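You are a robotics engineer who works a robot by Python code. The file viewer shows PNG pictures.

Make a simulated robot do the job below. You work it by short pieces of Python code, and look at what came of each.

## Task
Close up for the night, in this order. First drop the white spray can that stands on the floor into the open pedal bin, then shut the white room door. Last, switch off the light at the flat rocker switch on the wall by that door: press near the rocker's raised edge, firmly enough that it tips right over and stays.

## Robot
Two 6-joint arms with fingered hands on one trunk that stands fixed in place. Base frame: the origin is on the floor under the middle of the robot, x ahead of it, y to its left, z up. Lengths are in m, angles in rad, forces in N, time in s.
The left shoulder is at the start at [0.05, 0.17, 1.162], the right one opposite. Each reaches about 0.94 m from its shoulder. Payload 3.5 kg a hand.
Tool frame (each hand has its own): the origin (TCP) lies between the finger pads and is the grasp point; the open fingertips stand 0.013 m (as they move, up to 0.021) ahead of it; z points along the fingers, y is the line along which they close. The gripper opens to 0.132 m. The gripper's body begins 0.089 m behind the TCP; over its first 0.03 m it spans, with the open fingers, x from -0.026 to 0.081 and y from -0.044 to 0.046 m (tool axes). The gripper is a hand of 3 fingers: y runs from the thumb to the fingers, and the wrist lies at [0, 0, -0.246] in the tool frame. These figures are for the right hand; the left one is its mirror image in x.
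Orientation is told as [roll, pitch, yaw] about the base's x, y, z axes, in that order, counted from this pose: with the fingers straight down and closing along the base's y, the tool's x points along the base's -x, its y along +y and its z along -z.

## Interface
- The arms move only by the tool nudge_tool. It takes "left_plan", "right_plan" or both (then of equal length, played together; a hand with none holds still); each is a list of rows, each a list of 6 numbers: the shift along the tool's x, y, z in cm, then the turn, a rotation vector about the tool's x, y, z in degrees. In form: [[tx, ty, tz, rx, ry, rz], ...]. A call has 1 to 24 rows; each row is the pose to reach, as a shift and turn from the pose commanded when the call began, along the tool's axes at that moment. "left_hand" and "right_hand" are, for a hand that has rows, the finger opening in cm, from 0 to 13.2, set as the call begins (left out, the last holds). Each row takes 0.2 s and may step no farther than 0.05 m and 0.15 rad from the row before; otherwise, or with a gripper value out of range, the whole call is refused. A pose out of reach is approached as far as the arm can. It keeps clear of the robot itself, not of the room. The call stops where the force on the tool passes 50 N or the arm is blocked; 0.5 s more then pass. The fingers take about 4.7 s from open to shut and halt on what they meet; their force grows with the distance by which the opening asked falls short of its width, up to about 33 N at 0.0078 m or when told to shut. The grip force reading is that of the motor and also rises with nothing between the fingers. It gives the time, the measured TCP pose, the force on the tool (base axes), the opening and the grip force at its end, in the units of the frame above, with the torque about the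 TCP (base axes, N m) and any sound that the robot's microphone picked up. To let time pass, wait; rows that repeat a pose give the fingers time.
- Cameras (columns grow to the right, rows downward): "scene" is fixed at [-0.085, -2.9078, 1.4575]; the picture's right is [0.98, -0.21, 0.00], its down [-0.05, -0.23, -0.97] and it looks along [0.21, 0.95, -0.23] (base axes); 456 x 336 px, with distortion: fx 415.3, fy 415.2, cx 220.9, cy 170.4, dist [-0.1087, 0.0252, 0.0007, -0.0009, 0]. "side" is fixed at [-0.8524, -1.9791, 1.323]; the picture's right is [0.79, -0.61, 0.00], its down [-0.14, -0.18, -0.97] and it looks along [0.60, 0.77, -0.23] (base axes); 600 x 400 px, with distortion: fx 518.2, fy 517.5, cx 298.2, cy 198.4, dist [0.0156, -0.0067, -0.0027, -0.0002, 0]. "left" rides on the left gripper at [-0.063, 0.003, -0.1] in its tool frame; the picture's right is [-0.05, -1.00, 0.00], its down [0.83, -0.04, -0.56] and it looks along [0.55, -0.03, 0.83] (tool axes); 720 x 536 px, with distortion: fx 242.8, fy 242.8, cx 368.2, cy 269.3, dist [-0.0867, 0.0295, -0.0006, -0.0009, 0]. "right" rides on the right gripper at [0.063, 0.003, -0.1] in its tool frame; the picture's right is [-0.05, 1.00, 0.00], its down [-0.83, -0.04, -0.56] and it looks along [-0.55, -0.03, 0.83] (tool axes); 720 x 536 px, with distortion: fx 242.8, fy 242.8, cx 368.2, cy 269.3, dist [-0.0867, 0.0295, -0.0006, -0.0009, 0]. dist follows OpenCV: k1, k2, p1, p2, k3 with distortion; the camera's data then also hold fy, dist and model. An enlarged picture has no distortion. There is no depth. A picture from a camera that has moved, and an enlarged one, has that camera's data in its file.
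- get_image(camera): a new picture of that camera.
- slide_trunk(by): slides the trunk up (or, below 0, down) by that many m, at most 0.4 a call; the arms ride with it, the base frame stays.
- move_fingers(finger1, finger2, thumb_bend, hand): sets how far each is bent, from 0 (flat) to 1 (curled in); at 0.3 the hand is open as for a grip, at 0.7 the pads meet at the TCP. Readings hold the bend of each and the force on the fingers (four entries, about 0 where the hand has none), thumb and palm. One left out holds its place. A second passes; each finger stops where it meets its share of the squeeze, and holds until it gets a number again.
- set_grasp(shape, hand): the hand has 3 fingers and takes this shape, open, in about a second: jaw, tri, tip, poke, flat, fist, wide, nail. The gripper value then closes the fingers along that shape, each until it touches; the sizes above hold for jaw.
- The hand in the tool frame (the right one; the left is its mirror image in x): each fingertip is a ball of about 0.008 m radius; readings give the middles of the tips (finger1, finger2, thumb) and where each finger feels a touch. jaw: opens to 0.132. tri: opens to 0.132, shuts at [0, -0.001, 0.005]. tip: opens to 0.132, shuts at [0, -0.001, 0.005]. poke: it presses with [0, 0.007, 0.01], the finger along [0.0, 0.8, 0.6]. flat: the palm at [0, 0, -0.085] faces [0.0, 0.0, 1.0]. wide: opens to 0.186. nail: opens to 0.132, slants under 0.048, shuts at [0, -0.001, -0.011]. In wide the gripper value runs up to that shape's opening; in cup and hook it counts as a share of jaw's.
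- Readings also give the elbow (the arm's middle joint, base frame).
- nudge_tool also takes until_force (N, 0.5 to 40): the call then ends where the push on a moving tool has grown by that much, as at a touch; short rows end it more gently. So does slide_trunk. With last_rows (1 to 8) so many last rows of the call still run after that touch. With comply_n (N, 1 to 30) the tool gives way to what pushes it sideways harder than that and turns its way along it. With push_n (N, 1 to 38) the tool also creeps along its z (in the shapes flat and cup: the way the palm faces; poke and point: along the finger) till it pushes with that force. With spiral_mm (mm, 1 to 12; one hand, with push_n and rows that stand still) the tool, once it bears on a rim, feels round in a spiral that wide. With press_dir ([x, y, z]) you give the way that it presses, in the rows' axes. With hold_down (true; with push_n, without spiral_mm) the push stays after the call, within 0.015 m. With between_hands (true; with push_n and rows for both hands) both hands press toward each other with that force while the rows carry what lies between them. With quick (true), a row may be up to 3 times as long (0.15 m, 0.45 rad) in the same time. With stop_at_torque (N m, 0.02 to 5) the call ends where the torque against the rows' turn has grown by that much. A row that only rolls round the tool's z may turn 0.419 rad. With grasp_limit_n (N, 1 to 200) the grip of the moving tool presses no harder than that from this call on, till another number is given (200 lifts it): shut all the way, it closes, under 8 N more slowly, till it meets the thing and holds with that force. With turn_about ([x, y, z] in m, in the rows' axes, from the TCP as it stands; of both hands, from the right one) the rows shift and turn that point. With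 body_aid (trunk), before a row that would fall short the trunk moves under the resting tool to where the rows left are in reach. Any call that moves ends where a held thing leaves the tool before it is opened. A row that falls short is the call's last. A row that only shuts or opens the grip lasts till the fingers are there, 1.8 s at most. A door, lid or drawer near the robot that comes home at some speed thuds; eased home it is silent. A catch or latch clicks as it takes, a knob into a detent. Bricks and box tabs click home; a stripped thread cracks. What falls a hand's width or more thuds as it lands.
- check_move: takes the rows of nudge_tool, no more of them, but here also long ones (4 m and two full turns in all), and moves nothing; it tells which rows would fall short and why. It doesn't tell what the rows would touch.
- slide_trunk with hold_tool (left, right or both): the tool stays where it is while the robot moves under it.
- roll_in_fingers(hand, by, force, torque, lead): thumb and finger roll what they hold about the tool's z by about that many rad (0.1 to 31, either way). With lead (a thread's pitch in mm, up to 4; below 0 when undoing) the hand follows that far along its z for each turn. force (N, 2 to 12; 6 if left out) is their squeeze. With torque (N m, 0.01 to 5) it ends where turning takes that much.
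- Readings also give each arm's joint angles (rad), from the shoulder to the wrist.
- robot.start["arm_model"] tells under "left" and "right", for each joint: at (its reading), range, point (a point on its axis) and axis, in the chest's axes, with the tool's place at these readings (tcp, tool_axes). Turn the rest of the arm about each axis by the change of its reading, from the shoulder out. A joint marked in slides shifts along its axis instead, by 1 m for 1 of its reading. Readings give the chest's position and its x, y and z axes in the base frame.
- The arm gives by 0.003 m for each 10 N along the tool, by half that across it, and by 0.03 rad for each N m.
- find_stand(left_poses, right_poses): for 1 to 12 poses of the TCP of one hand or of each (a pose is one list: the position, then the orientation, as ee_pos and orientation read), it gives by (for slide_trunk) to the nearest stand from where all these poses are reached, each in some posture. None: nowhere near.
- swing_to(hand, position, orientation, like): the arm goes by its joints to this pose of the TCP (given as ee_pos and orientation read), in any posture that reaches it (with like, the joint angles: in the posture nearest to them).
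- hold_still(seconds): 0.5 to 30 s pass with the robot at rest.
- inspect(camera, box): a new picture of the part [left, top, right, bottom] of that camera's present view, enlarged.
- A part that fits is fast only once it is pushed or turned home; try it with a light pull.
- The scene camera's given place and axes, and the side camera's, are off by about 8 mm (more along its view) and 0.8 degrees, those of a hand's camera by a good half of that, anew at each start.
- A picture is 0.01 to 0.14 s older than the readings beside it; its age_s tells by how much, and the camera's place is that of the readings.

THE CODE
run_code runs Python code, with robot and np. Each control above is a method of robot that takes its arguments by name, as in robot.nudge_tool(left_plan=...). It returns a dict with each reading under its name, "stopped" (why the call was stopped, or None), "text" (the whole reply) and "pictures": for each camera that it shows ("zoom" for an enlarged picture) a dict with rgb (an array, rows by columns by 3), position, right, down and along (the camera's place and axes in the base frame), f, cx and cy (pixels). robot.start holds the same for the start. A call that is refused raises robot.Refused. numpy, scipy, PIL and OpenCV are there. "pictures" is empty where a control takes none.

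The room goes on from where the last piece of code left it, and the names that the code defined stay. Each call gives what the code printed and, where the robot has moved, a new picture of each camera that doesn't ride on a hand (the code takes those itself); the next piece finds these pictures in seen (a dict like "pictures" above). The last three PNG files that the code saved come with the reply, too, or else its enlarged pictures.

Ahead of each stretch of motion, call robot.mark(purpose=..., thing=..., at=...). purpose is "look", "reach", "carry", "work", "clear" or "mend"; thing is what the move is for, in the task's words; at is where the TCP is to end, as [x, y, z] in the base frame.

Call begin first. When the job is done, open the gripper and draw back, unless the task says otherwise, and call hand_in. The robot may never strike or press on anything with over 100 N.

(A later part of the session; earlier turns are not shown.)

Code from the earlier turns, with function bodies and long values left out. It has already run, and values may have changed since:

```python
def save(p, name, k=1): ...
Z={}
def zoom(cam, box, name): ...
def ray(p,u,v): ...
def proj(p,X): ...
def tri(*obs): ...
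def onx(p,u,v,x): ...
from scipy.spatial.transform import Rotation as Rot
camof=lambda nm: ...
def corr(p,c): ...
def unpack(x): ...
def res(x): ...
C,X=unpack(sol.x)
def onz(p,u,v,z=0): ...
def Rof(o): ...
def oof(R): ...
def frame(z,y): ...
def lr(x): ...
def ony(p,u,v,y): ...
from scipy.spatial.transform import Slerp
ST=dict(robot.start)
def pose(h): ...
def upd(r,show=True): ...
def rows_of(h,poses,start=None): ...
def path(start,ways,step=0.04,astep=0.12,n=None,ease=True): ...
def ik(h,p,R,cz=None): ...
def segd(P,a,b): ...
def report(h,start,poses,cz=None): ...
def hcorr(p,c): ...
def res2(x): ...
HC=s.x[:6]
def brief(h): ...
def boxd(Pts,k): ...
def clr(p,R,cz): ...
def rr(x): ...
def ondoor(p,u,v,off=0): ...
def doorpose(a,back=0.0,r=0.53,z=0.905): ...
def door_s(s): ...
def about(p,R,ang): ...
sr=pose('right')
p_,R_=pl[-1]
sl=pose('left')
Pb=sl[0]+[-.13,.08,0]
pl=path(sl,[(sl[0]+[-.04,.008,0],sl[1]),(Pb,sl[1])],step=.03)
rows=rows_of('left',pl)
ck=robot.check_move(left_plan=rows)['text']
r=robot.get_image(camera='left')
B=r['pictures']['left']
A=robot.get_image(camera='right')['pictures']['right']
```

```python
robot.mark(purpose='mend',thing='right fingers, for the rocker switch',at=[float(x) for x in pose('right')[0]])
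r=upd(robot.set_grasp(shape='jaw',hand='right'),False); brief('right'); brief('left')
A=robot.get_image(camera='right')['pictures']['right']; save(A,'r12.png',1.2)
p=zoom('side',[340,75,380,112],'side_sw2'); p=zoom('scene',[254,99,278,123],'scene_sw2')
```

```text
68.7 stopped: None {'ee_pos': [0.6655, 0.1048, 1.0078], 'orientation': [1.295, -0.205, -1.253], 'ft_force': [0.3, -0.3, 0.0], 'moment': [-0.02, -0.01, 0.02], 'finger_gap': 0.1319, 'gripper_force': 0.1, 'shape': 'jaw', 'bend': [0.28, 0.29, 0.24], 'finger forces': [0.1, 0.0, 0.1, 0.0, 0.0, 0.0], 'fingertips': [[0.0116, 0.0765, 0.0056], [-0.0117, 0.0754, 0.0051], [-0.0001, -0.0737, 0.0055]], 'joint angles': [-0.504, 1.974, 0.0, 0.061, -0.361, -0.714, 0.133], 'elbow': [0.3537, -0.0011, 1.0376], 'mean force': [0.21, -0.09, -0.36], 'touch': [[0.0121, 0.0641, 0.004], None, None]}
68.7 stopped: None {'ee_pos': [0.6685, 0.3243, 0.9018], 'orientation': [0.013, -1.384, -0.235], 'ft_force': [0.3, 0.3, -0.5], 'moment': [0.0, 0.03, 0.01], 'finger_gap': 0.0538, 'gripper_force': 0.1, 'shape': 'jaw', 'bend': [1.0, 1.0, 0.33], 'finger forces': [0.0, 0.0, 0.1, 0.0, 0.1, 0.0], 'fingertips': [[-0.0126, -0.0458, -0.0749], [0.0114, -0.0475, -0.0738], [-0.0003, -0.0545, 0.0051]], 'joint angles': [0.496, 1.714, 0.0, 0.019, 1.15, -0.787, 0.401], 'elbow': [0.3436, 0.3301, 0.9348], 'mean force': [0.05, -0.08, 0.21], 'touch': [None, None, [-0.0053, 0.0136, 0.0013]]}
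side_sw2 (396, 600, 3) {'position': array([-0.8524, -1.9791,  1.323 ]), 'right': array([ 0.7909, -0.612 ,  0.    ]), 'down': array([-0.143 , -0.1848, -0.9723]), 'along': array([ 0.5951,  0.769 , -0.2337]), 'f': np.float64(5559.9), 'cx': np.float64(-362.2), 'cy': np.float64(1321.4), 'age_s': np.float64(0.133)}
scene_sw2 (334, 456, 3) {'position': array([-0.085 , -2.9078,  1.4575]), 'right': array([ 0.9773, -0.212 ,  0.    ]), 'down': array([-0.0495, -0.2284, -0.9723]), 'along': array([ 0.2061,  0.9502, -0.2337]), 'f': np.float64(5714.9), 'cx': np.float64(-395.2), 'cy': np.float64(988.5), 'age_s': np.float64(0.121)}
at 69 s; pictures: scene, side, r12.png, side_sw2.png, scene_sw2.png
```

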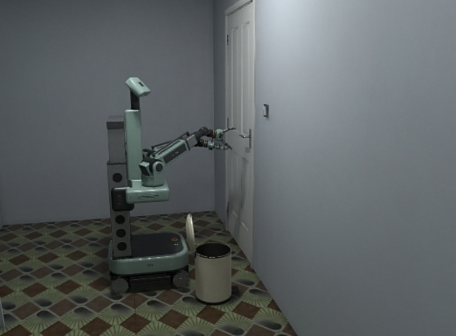

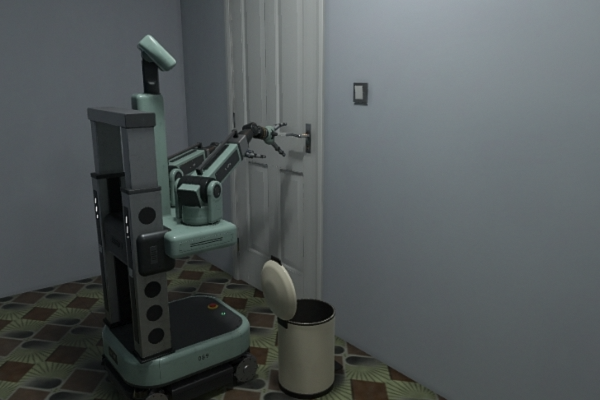

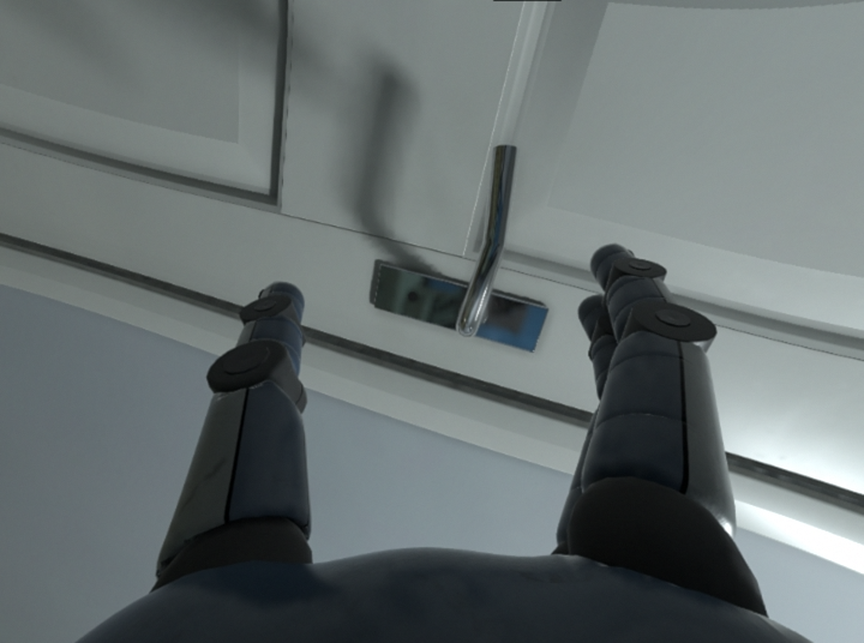

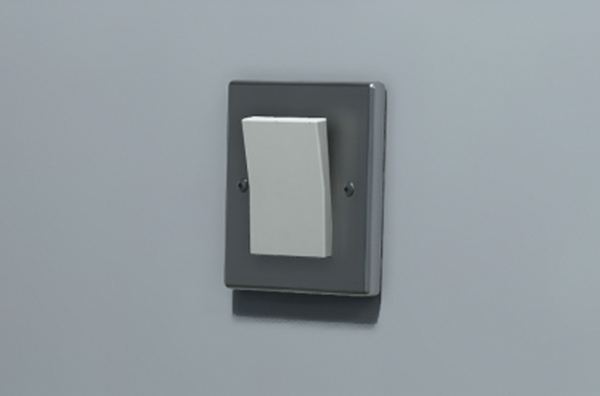

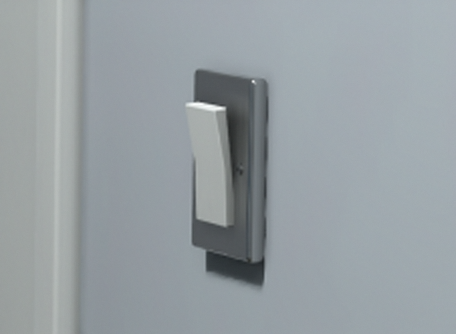

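```python
tl=np.radians(10); Rs=frame([np.cos(tl),0,-np.sin(tl)],[0,0,1])
SW=np.array([.782,-.2985,1.264]); ft=np.array([0,.071,.005])
Ps=SW-[.008,0,0]-Rs@ft
st=pose('right')
pl=path(st,[(Ps+[-.055,.04,-.015],Slerp([0,1],Rot.from_matrix([st[1],Rs]))(.92).as_matrix()),(Ps-[.028,0,0],Rs)],step=.038)
report('right',st,pl)
rows=rows_of('right',pl); ck=robot.check_move(right_plan=rows+rows_of('right',[(Ps+[.015,0,0],Rs)]))['text']; print(ck)
if ck.startswith('every row'):
    robot.mark(purpose='reach',thing='flat rocker switch',at=[float(x) for x in Ps])
    r=upd(robot.nudge_tool(right_plan=rows,right_hand=12.5),False); brief('right'); brief('left')
    A=robot.get_image(camera='right')['pictures']['right']; save(A,'r13.png',1.5)
    p=zoom('side',[325,70,390,120],'side_sw3'); p=zoom('scene',[245,95,285,130],'scene_sw3')
```

```text
[0.666 0.086 1.018] W [0.435 0.027 1.082] r 0.475 yaw 27 pit 24 bend 41 roll -19 lid 0.384 rim 0.622 step 0.021 0.016
[0.666 0.049 1.037] W [ 0.434 -0.005  1.099] r 0.469 yaw 23 pit 27 bend 43 roll -15 lid 0.384 rim 0.622 step 0.042 0.033
[0.667 0.013 1.056] W [ 0.434 -0.036  1.116] r 0.466 yaw 19 pit 29 bend 44 roll -11 lid 0.384 rim 0.622 step 0.041 0.033
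[ 0.669 -0.022  1.074] W [ 0.434 -0.066  1.131] r 0.466 yaw 15 pit 32 bend 45 roll -7 lid 0.384 rim 0.622 step 0.040 0.033
[ 0.672 -0.057  1.091] W [ 0.435 -0.095  1.146] r 0.469 yaw 11 pit 33 bend 47 roll -3 lid 0.384 rim 0.622 step 0.039 0.033
[ 0.675 -0.091  1.107] W [ 0.437 -0.124  1.16 ] r 0.475 yaw 7 pit 35 bend 48 roll 1 lid 0.384 rim 0.622 step 0.038 0.033
[ 0.678 -0.124  1.122] W [ 0.439 -0.152  1.174] r 0.483 yaw 3 pit 36 bend 49 roll 5 lid 0.384 rim 0.622 step 0.037 0.033
[ 0.683 -0.157  1.137] W [ 0.443 -0.18   1.187] r 0.493 yaw -1 pit 37 bend 49 roll 9 lid 0.384 rim 0.622 step 0.036 0.033
[ 0.688 -0.19   1.151] W [ 0.447 -0.207  1.199] r 0.506 yaw -5 pit 38 bend 50 roll 12 lid 0.384 rim 0.622 step 0.036 0.033
[ 0.694 -0.222  1.165] W [ 0.453 -0.233  1.211] r 0.519 yaw -9 pit 39 bend 50 roll 15 lid 0.384 rim 0.622 step 0.035 0.033
[ 0.701 -0.253  1.178] W [ 0.459 -0.259  1.222] r 0.535 yaw -12 pit 39 bend 51 roll 17 lid 0.383 rim 0.622 step 0.035 0.033
[ 0.717 -0.284  1.19 ] W [ 0.475 -0.286  1.233] r 0.559 yaw -15 pit 38 bend 51 roll 20 lid 0.382 rim 0.622 step 0.036 0.025
[ 0.729 -0.299  1.195] W [ 0.486 -0.299  1.238] r 0.573 yaw -16 pit 38 bend 50 roll 21 lid 0.382 rim 0.622 step 0.020 0.011
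every row is in reach
right fingertips at the last pose, as now bent (base frame): [[0.792, -0.287, 1.265], [0.792, -0.311, 1.265], [0.764, -0.298, 1.119]]
74.4 stopped: None {'ee_pos': [0.7304, -0.2985, 1.1927], 'orientation': [1.39, 0.007, -1.568], 'ft_force': [-0.9, -0.4, 0.2], 'moment': [0.0, -0.03, -0.04], 'finger_gap': 0.1236, 'gripper_force': 0.0, 'shape': 'jaw', 'bend': [0.32, 0.32, 0.33], 'finger forces': [0.1, 0.0, 0.0, 0.0, 0.0, 0.0], 'fingertips': [[0.0123, 0.0709, 0.0053], [-0.0115, 0.0718, 0.0043], [-0.0004, -0.0731, 0.0045]], 'joint angles': [0.29, 2.225, 0.0, 0.155, 0.38, -0.88, -0.297], 'elbow': [0.4125, -0.2783, 1.1746], 'mean force': [0.21, -0.09, -0.36], 'touch': [[0.0121, 0.0641, 0.004], None, None]}
74.4 stopped: None {'ee_pos': [0.6686, 0.3239, 0.9019], 'orientation': [0.015, -1.386, -0.235], 'ft_force': [0.3, -0.9, -0.5], 'moment': [0.01, 0.03, 0.0], 'finger_gap': 0.0545, 'gripper_force': 0.1, 'shape': 'jaw', 'bend': [1.0, 1.0, 0.32], 'finger forces': [0.1, 0.0, 0.0, 0.1, 0.0, 0.1], 'fingertips': [[-0.0119, -0.0469, -0.074], [0.0118, -0.048, -0.0736], [0.0006, -0.0576, 0.005]], 'joint angles': [0.496, 1.714, 0.0, 0.019, 1.15, -0.787, 0.401], 'elbow': [0.3436, 0.3301, 0.9348], 'mean force': [0.05, -0.08, 0.21], 'touch': [None, None, [-0.0053, 0.0136, 0.0013]]}
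side_sw3 (396, 600, 3) {'position': array([-0.8524, -1.9791,  1.323 ]), 'right': array([ 0.7909, -0.612 ,  0.    ]), 'down': array([-0.143 , -0.1848, -0.9723]), 'along': array([ 0.5951,  0.769 , -0.2337]), 'f': np.float64(4110.3), 'cx': np.float64(-169.6), 'cy': np.float64(1016.7), 'age_s': np.float64(0.105)}
scene_sw3 (334, 456, 3) {'position': array([-0.085 , -2.9078,  1.4575]), 'right': array([ 0.9773, -0.212 ,  0.    ]), 'down': array([-0.0495, -0.2284, -0.9723]), 'along': array([ 0.2061,  0.9502, -0.2337]), 'f': np.float64(3904.3), 'cx': np.float64(-189.2), 'cy': np.float64(714.2), 'age_s': np.float64(0.116)}
at 75 s; pictures: scene, side, r13.png, side_sw3.png, scene_sw3.png
```

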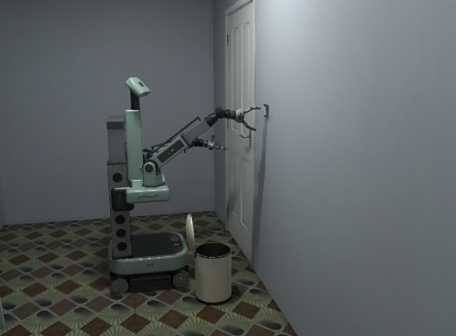

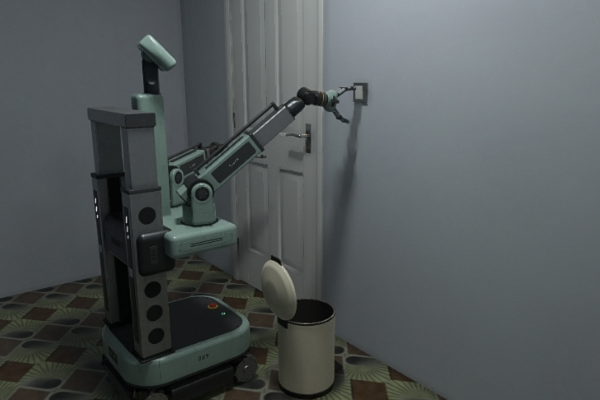

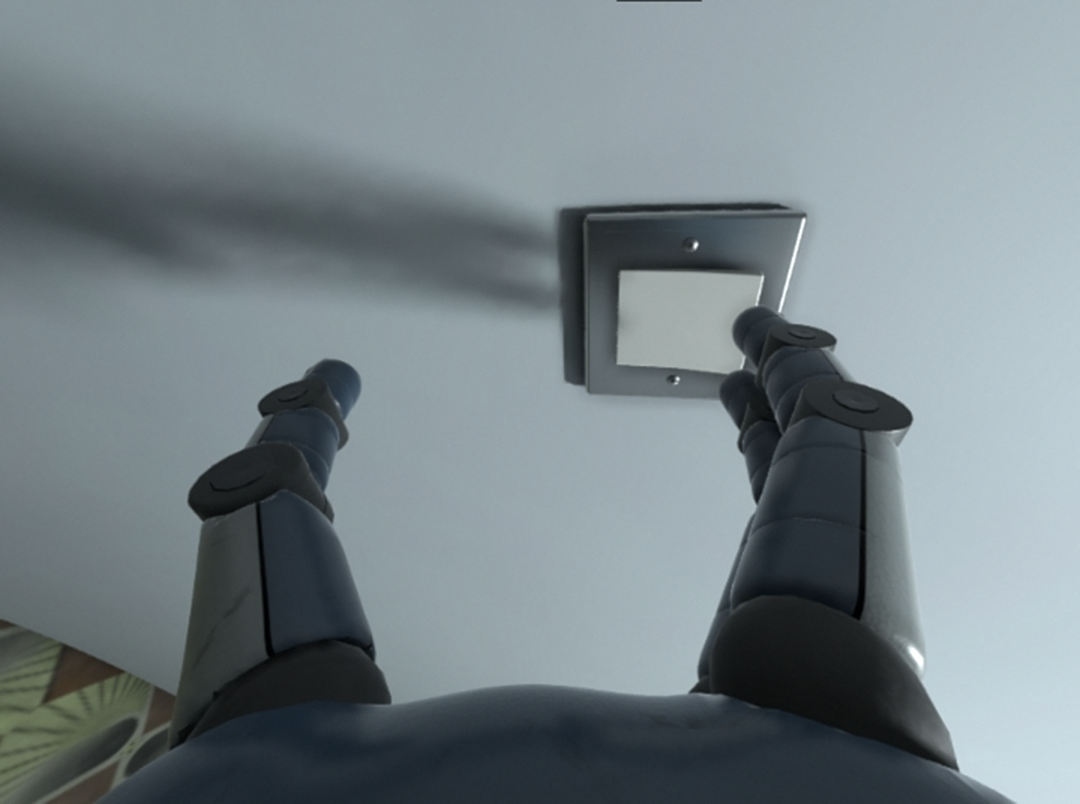

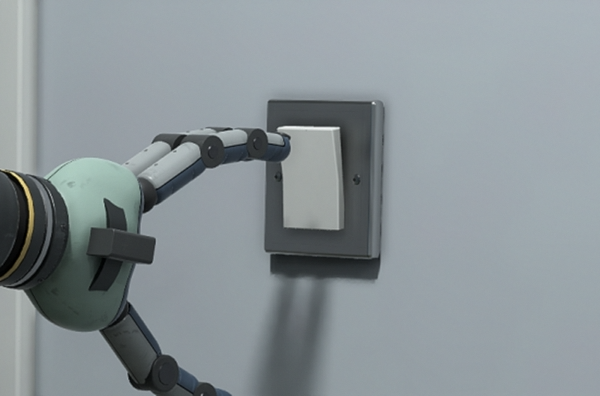

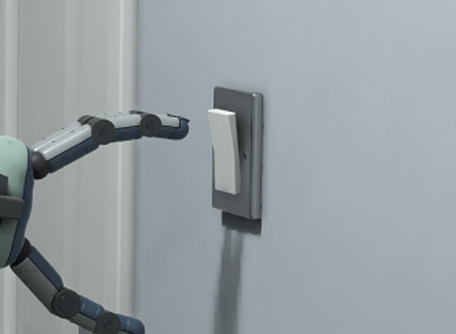

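```python
Ac=hcorr(A,HC); q=corr(Z['side_sw2'],C['side']); q2=corr(Z['scene_sw2'],C['scene'])
for nm,a,b,c in [('TL',(242,120),(185,104),(764,275)),('BL',(251,253),(196,219),(620,271)),('BR',(325,257),(226,226),(616,365))]:
    print(nm,tri((q,*a),(q2,*b),(Ac,c[0]/1.5,c[1]/1.5)))
P,R=pose('right')
for t in ST['right_fingertips']:
    X=P+R@np.array(t); print(np.round(X,4),proj(corr(Z['side_sw3'],C['side']),X),proj(corr(Z['scene_sw3'],C['scene']),X),proj(Ac,X)*1.5)
print({c:float(np.mean(seen[c]['rgb'])) for c in seen})
```

```text
TL (array([ 0.778 , -0.2791,  1.2723]), [0.0004, 0.0007, 0.0004])
BL (array([ 0.7846, -0.2798,  1.2177]), [0.0003, 0.0006, 0.0009])
BR (array([ 0.7846, -0.3238,  1.2179]), [0.0006, 0.0011, 0.001])
[ 0.7483 -0.2866  1.2616] [247.52705779 148.84441007] [169.15038308 127.76214437] [753.51075092 320.22597206]
[ 0.7476 -0.3104  1.2625] [276.54633209 148.23694145] [178.57956485 128.95337771] [740.76843561 383.92292333]
[ 0.7217 -0.2984  1.12  ] [220.09227345 411.03501505] [133.41592794 333.77835313] [334.95453061 373.01119424]
{'scene': 95.5443861389585, 'side': 85.22319861111112}
at 75 s; pictures: none, as the robot has not moved
```

```python
st=pose('right')
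ds=np.r_[.005,.010,.015,.019,.022,np.arange(.0245,.047,.0025)]
pl=[(st[0]+[d,-.002*min(1,d/.015),.002*min(1,d/.015)],st[1]) for d in ds]
robot.mark(purpose='work',thing='flat rocker switch',at=[float(x) for x in st[0]+[.03,-.002,.002]])
r=upd(robot.nudge_tool(right_plan=rows_of('right',pl),until_force=13),False)
print('\n'.join(l for l in r['text'].split('\n') if not l.startswith('left')))
A=robot.get_image(camera='right')['pictures']['right']; save(A,'r14.png',1.5)
p=zoom('side',[340,75,380,112],'side_sw4'); p=zoom('scene',[254,99,278,123],'scene_sw4')
```

```text
clock: 78.2
right_ee_pos: [0.7632, -0.3009, 1.1954]
right_orientation: [1.414, 0.008, -1.569]
right_ft_force: [-2.7, -0.2, 0.1]
right_moment: [0.05, -0.22, -0.02]
right_finger_gap: 0.1246
right_gripper_force: 0.1
right_shape: jaw
right_bend: [0.32, 0.32, 0.32]
right_finger forces: [1.7, 1.0, 0.0, 0.1, 0.0, 0.1]
right_fingertips: [[0.0123, 0.0709, 0.0053], [-0.0115, 0.0718, 0.0043], [-0.0004, -0.0731, 0.0045]]
right_touch: [[0.0117, 0.0739, 0.012], [-0.012, 0.0736, 0.0116], -]
right_joint angles: [0.274, 2.19, 0.0, 0.18, 0.379, -0.819, -0.302]
right_elbow: [0.4412, -0.2815, 1.1805]
right joints allow a turn about the tool's z of: [3.316, -2.618]
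trunk travel left (down, up): [-0.372, 0.338]
chest position: [-0.0009, 0.0006, 0.8859]
chest axes: [[1.0, 0.0002, 0.0002], [-0.0002, 1.0, 0.0], [-0.0002, 0.0, 1.0]]
heard: click
stopped in row 13 (right hand): the force on the tool changed by as much as was asked; the commanded pose now lies on the row's line, as far along as the tool got
side_sw4 (396, 600, 3) {'position': array([-0.8524, -1.9791,  1.323 ]), 'right': array([ 0.7909, -0.612 ,  0.    ]), 'down': array([-0.143 , -0.1848, -0.9723]), 'along': array([ 0.5951,  0.769 , -0.2337]), 'f': np.float64(5559.9), 'cx': np.float64(-362.2), 'cy': np.float64(1321.4), 'age_s': np.float64(0.126)}
scene_sw4 (334, 456, 3) {'position': array([-0.085 , -2.9078,  1.4575]), 'right': array([ 0.9773, -0.212 ,  0.    ]), 'down': array([-0.0495, -0.2284, -0.9723]), 'along': array([ 0.2061,  0.9502, -0.2337]), 'f': np.float64(5714.9), 'cx': np.float64(-395.2), 'cy': np.float64(988.5), 'age_s': np.float64(0.12)}
at 79 s; pictures: scene, side, r14.png, side_sw4.png, scene_sw4.png
```

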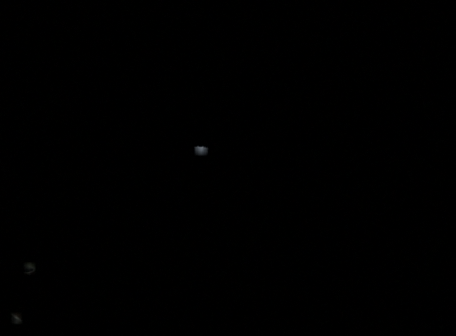

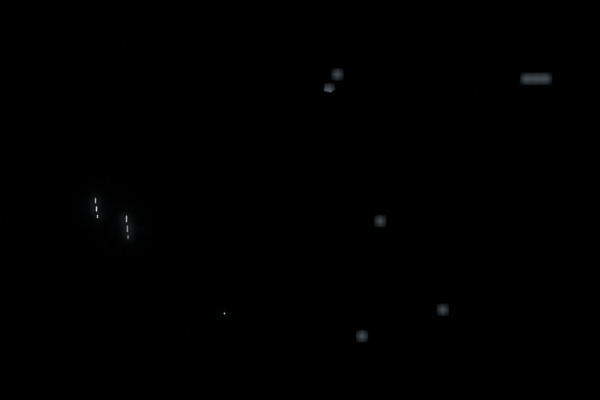

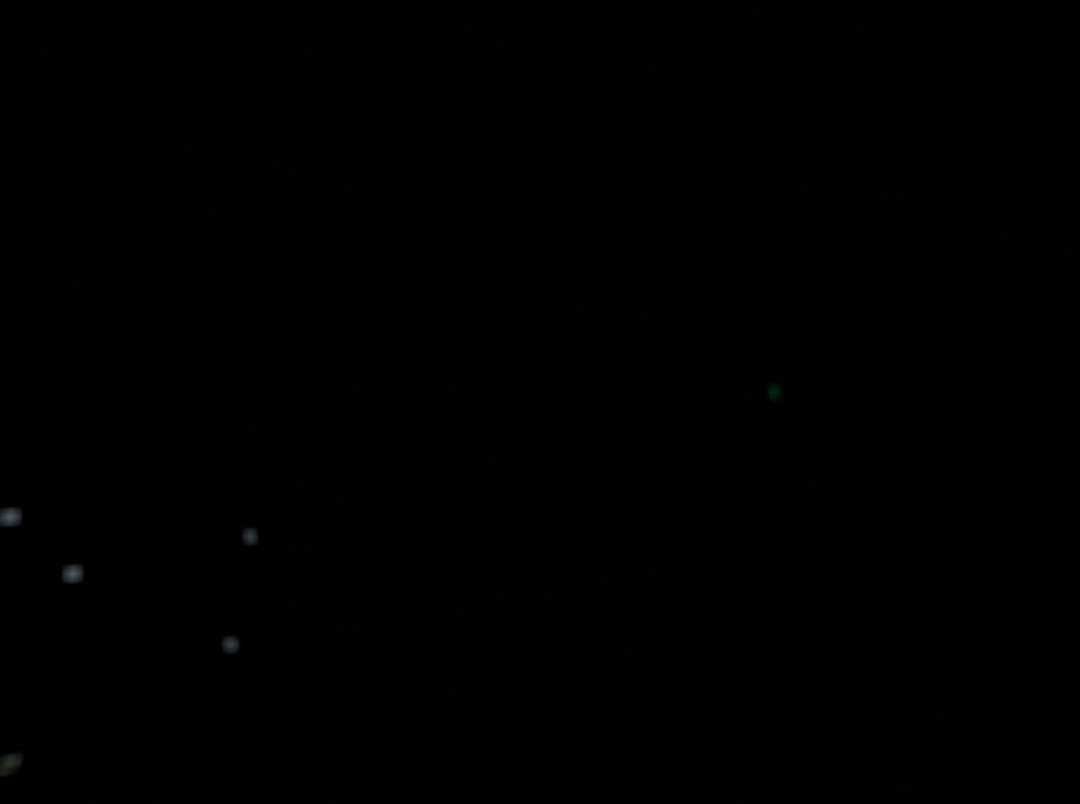

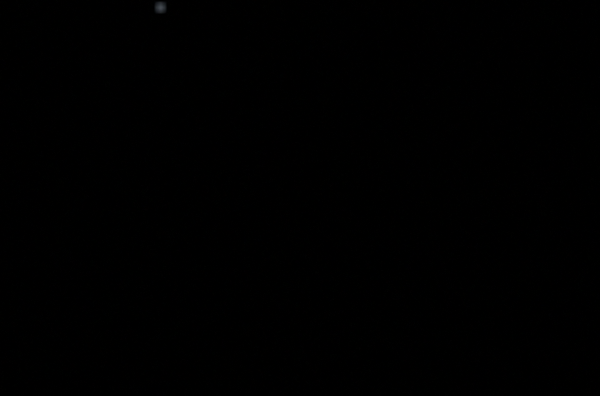

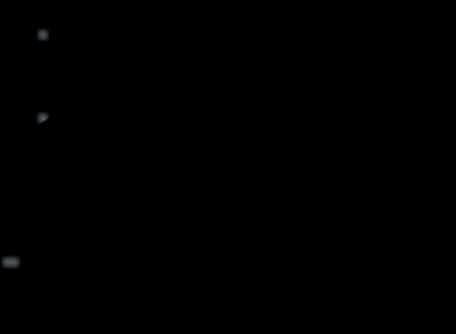

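```python
st=pose('right'); Pe=st[0]+[-.14,0,-.045]
pl=path(st,[(st[0]+[-.04,0,0],st[1]),(Pe,st[1])],step=.03)
rows=rows_of('right',pl); ck=robot.check_move(right_plan=rows)['text']; print(ck)
if ck.startswith('every row'):
    robot.mark(purpose='clear',thing='flat rocker switch',at=[float(x) for x in Pe])
    r=upd(robot.nudge_tool(right_plan=rows,right_hand=13.2),False); print(r.get('heard')); brief('right'); brief('left')
    if max(ST['left_bend'][:2])>.6:
        robot.mark(purpose='mend',thing='left fingers, caught at the thumb',at=[float(x) for x in pose('left')[0]])
        r=upd(robot.move_fingers(hand='left',finger1=1.0,finger2=1.0,thumb_bend=0.0),False); brief('left')
```

```text
every row is in reach
right fingertips at the last pose, as now bent (base frame): [[0.64, -0.29, 1.223], [0.64, -0.314, 1.222], [0.614, -0.301, 1.082]]
None
82.5 stopped: None {'ee_pos': [0.6235, -0.3024, 1.1535], 'orientation': [1.394, 0.002, -1.569], 'ft_force': [-0.5, -0.3, 0.0], 'moment': [0.01, -0.01, -0.02], 'finger_gap': 0.1307, 'gripper_force': 0.0, 'shape': 'jaw', 'bend': [0.3, 0.3, 0.31], 'finger forces': [0.0, 0.0, 0.0, 0.0, 0.0, 0.0], 'fingertips': [[0.0122, 0.0745, 0.0055], [-0.0123, 0.0745, 0.0043], [0.0007, -0.0751, 0.0041]], 'joint angles': [0.38, 2.288, 0.0, 0.052, 0.463, -0.962, -0.346], 'elbow': [0.3107, -0.2733, 1.1332], 'mean force': [0.21, -0.09, -0.36], 'touch': [[0.0117, 0.0739, 0.012], [-0.012, 0.0736, 0.0116], None]}
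82.5 stopped: None {'ee_pos': [0.6685, 0.3239, 0.902], 'orientation': [0.015, -1.386, -0.235], 'ft_force': [-0.3, 0.0, 0.2], 'moment': [-0.02, -0.01, 0.0], 'finger_gap': 0.0536, 'gripper_force': 0.0, 'shape': 'jaw', 'bend': [1.0, 1.0, 0.34], 'finger forces': [0.1, 0.0, 0.0, 0.0, 0.1, 0.0], 'fingertips': [[-0.0119, -0.0469, -0.074], [0.0127, -0.0483, -0.0727], [-0.0002, -0.0513, 0.0043]], 'joint angles': [0.496, 1.714, 0.0, 0.019, 1.15, -0.787, 0.401], 'elbow': [0.3429, 0.3298, 0.9311], 'mean force': [0.05, -0.08, 0.21], 'touch': [None, None, [-0.0053, 0.0136, 0.0013]]}
83.9 stopped: None {'ee_pos': [0.6685, 0.3239, 0.902], 'orientation': [0.015, -1.386, -0.235], 'ft_force': [0.0, -0.5, 0.9], 'moment': [0.01, 0.02, -0.01], 'finger_gap': 0.0748, 'gripper_force': 0.1, 'shape': 'fingers', 'bend': [1.0, 1.0, 0.14], 'finger forces': [0.0, 0.0, 0.0, 0.1, 0.0, 0.0], 'fingertips': [[-0.0119, -0.0446, -0.0811], [0.0116, -0.0443, -0.0807], [-0.0004, -0.0859, -0.0023]], 'joint angles': [0.496, 1.714, 0.0, 0.019, 1.15, -0.785, 0.401], 'elbow': [0.3429, 0.3298, 0.9311], 'mean force': [-0.12, -0.03, -0.14], 'touch': [None, None, [-0.0053, 0.0136, 0.0013]]}
at 84 s; pictures: scene, side
```

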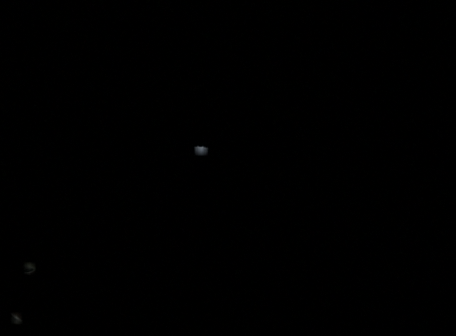

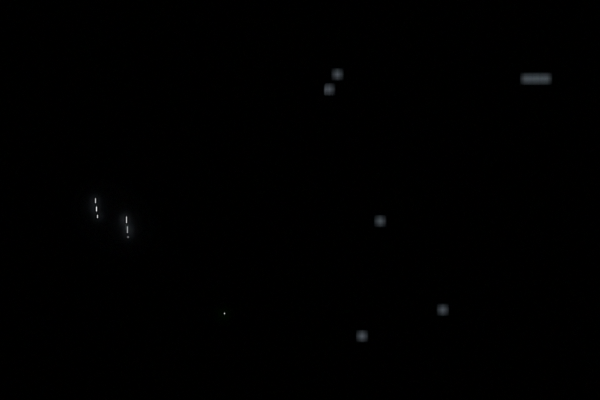

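```python
robot.mark(purpose='mend',thing='left fingers, caught at the thumb',at=[float(x) for x in pose('left')[0]])
r=upd(robot.move_fingers(hand='left',finger1=0.3,finger2=0.3,thumb_bend=0.0),False); brief('left'); print(r.get('heard'))
```

```text
85.1 stopped: None {'ee_pos': [0.6685, 0.3239, 0.902], 'orientation': [0.015, -1.386, -0.235], 'ft_force': [0.2, 0.3, 0.6], 'moment': [-0.03, -0.01, 0.0], 'finger_gap': 0.0744, 'gripper_force': 0.1, 'shape': 'fingers', 'bend': [1.0, 1.0, 0.15], 'finger forces': [0.0, 0.0, 0.1, 0.1, 0.1, 0.0], 'fingertips': [[-0.0115, -0.0446, -0.0801], [0.0118, -0.0456, -0.0802], [0.0001, -0.0886, -0.0026]], 'joint angles': [0.496, 1.714, 0.0, 0.019, 1.15, -0.785, 0.401], 'elbow': [0.3429, 0.3298, 0.9311], 'mean force': [0.14, 0.18, 0.2], 'touch': [None, None, [-0.0053, 0.0136, 0.0013]]}
None
at 85 s; pictures: scene, side
```

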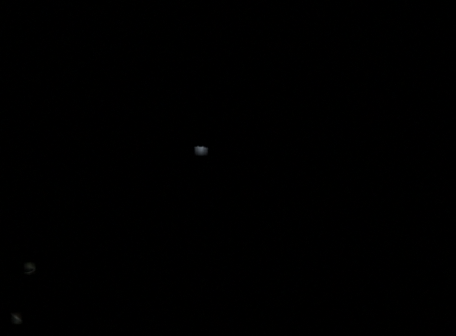

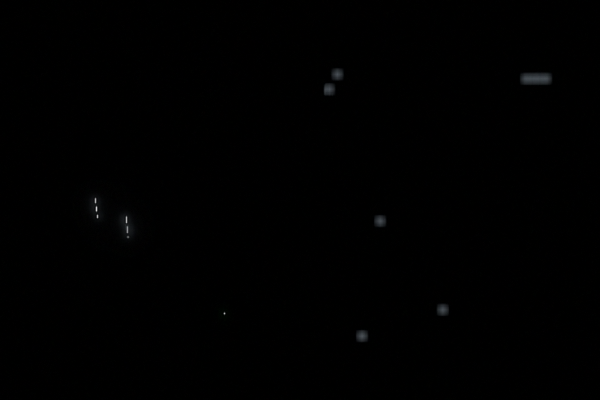

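Request:
hand_in()

```text
Handed in.
```

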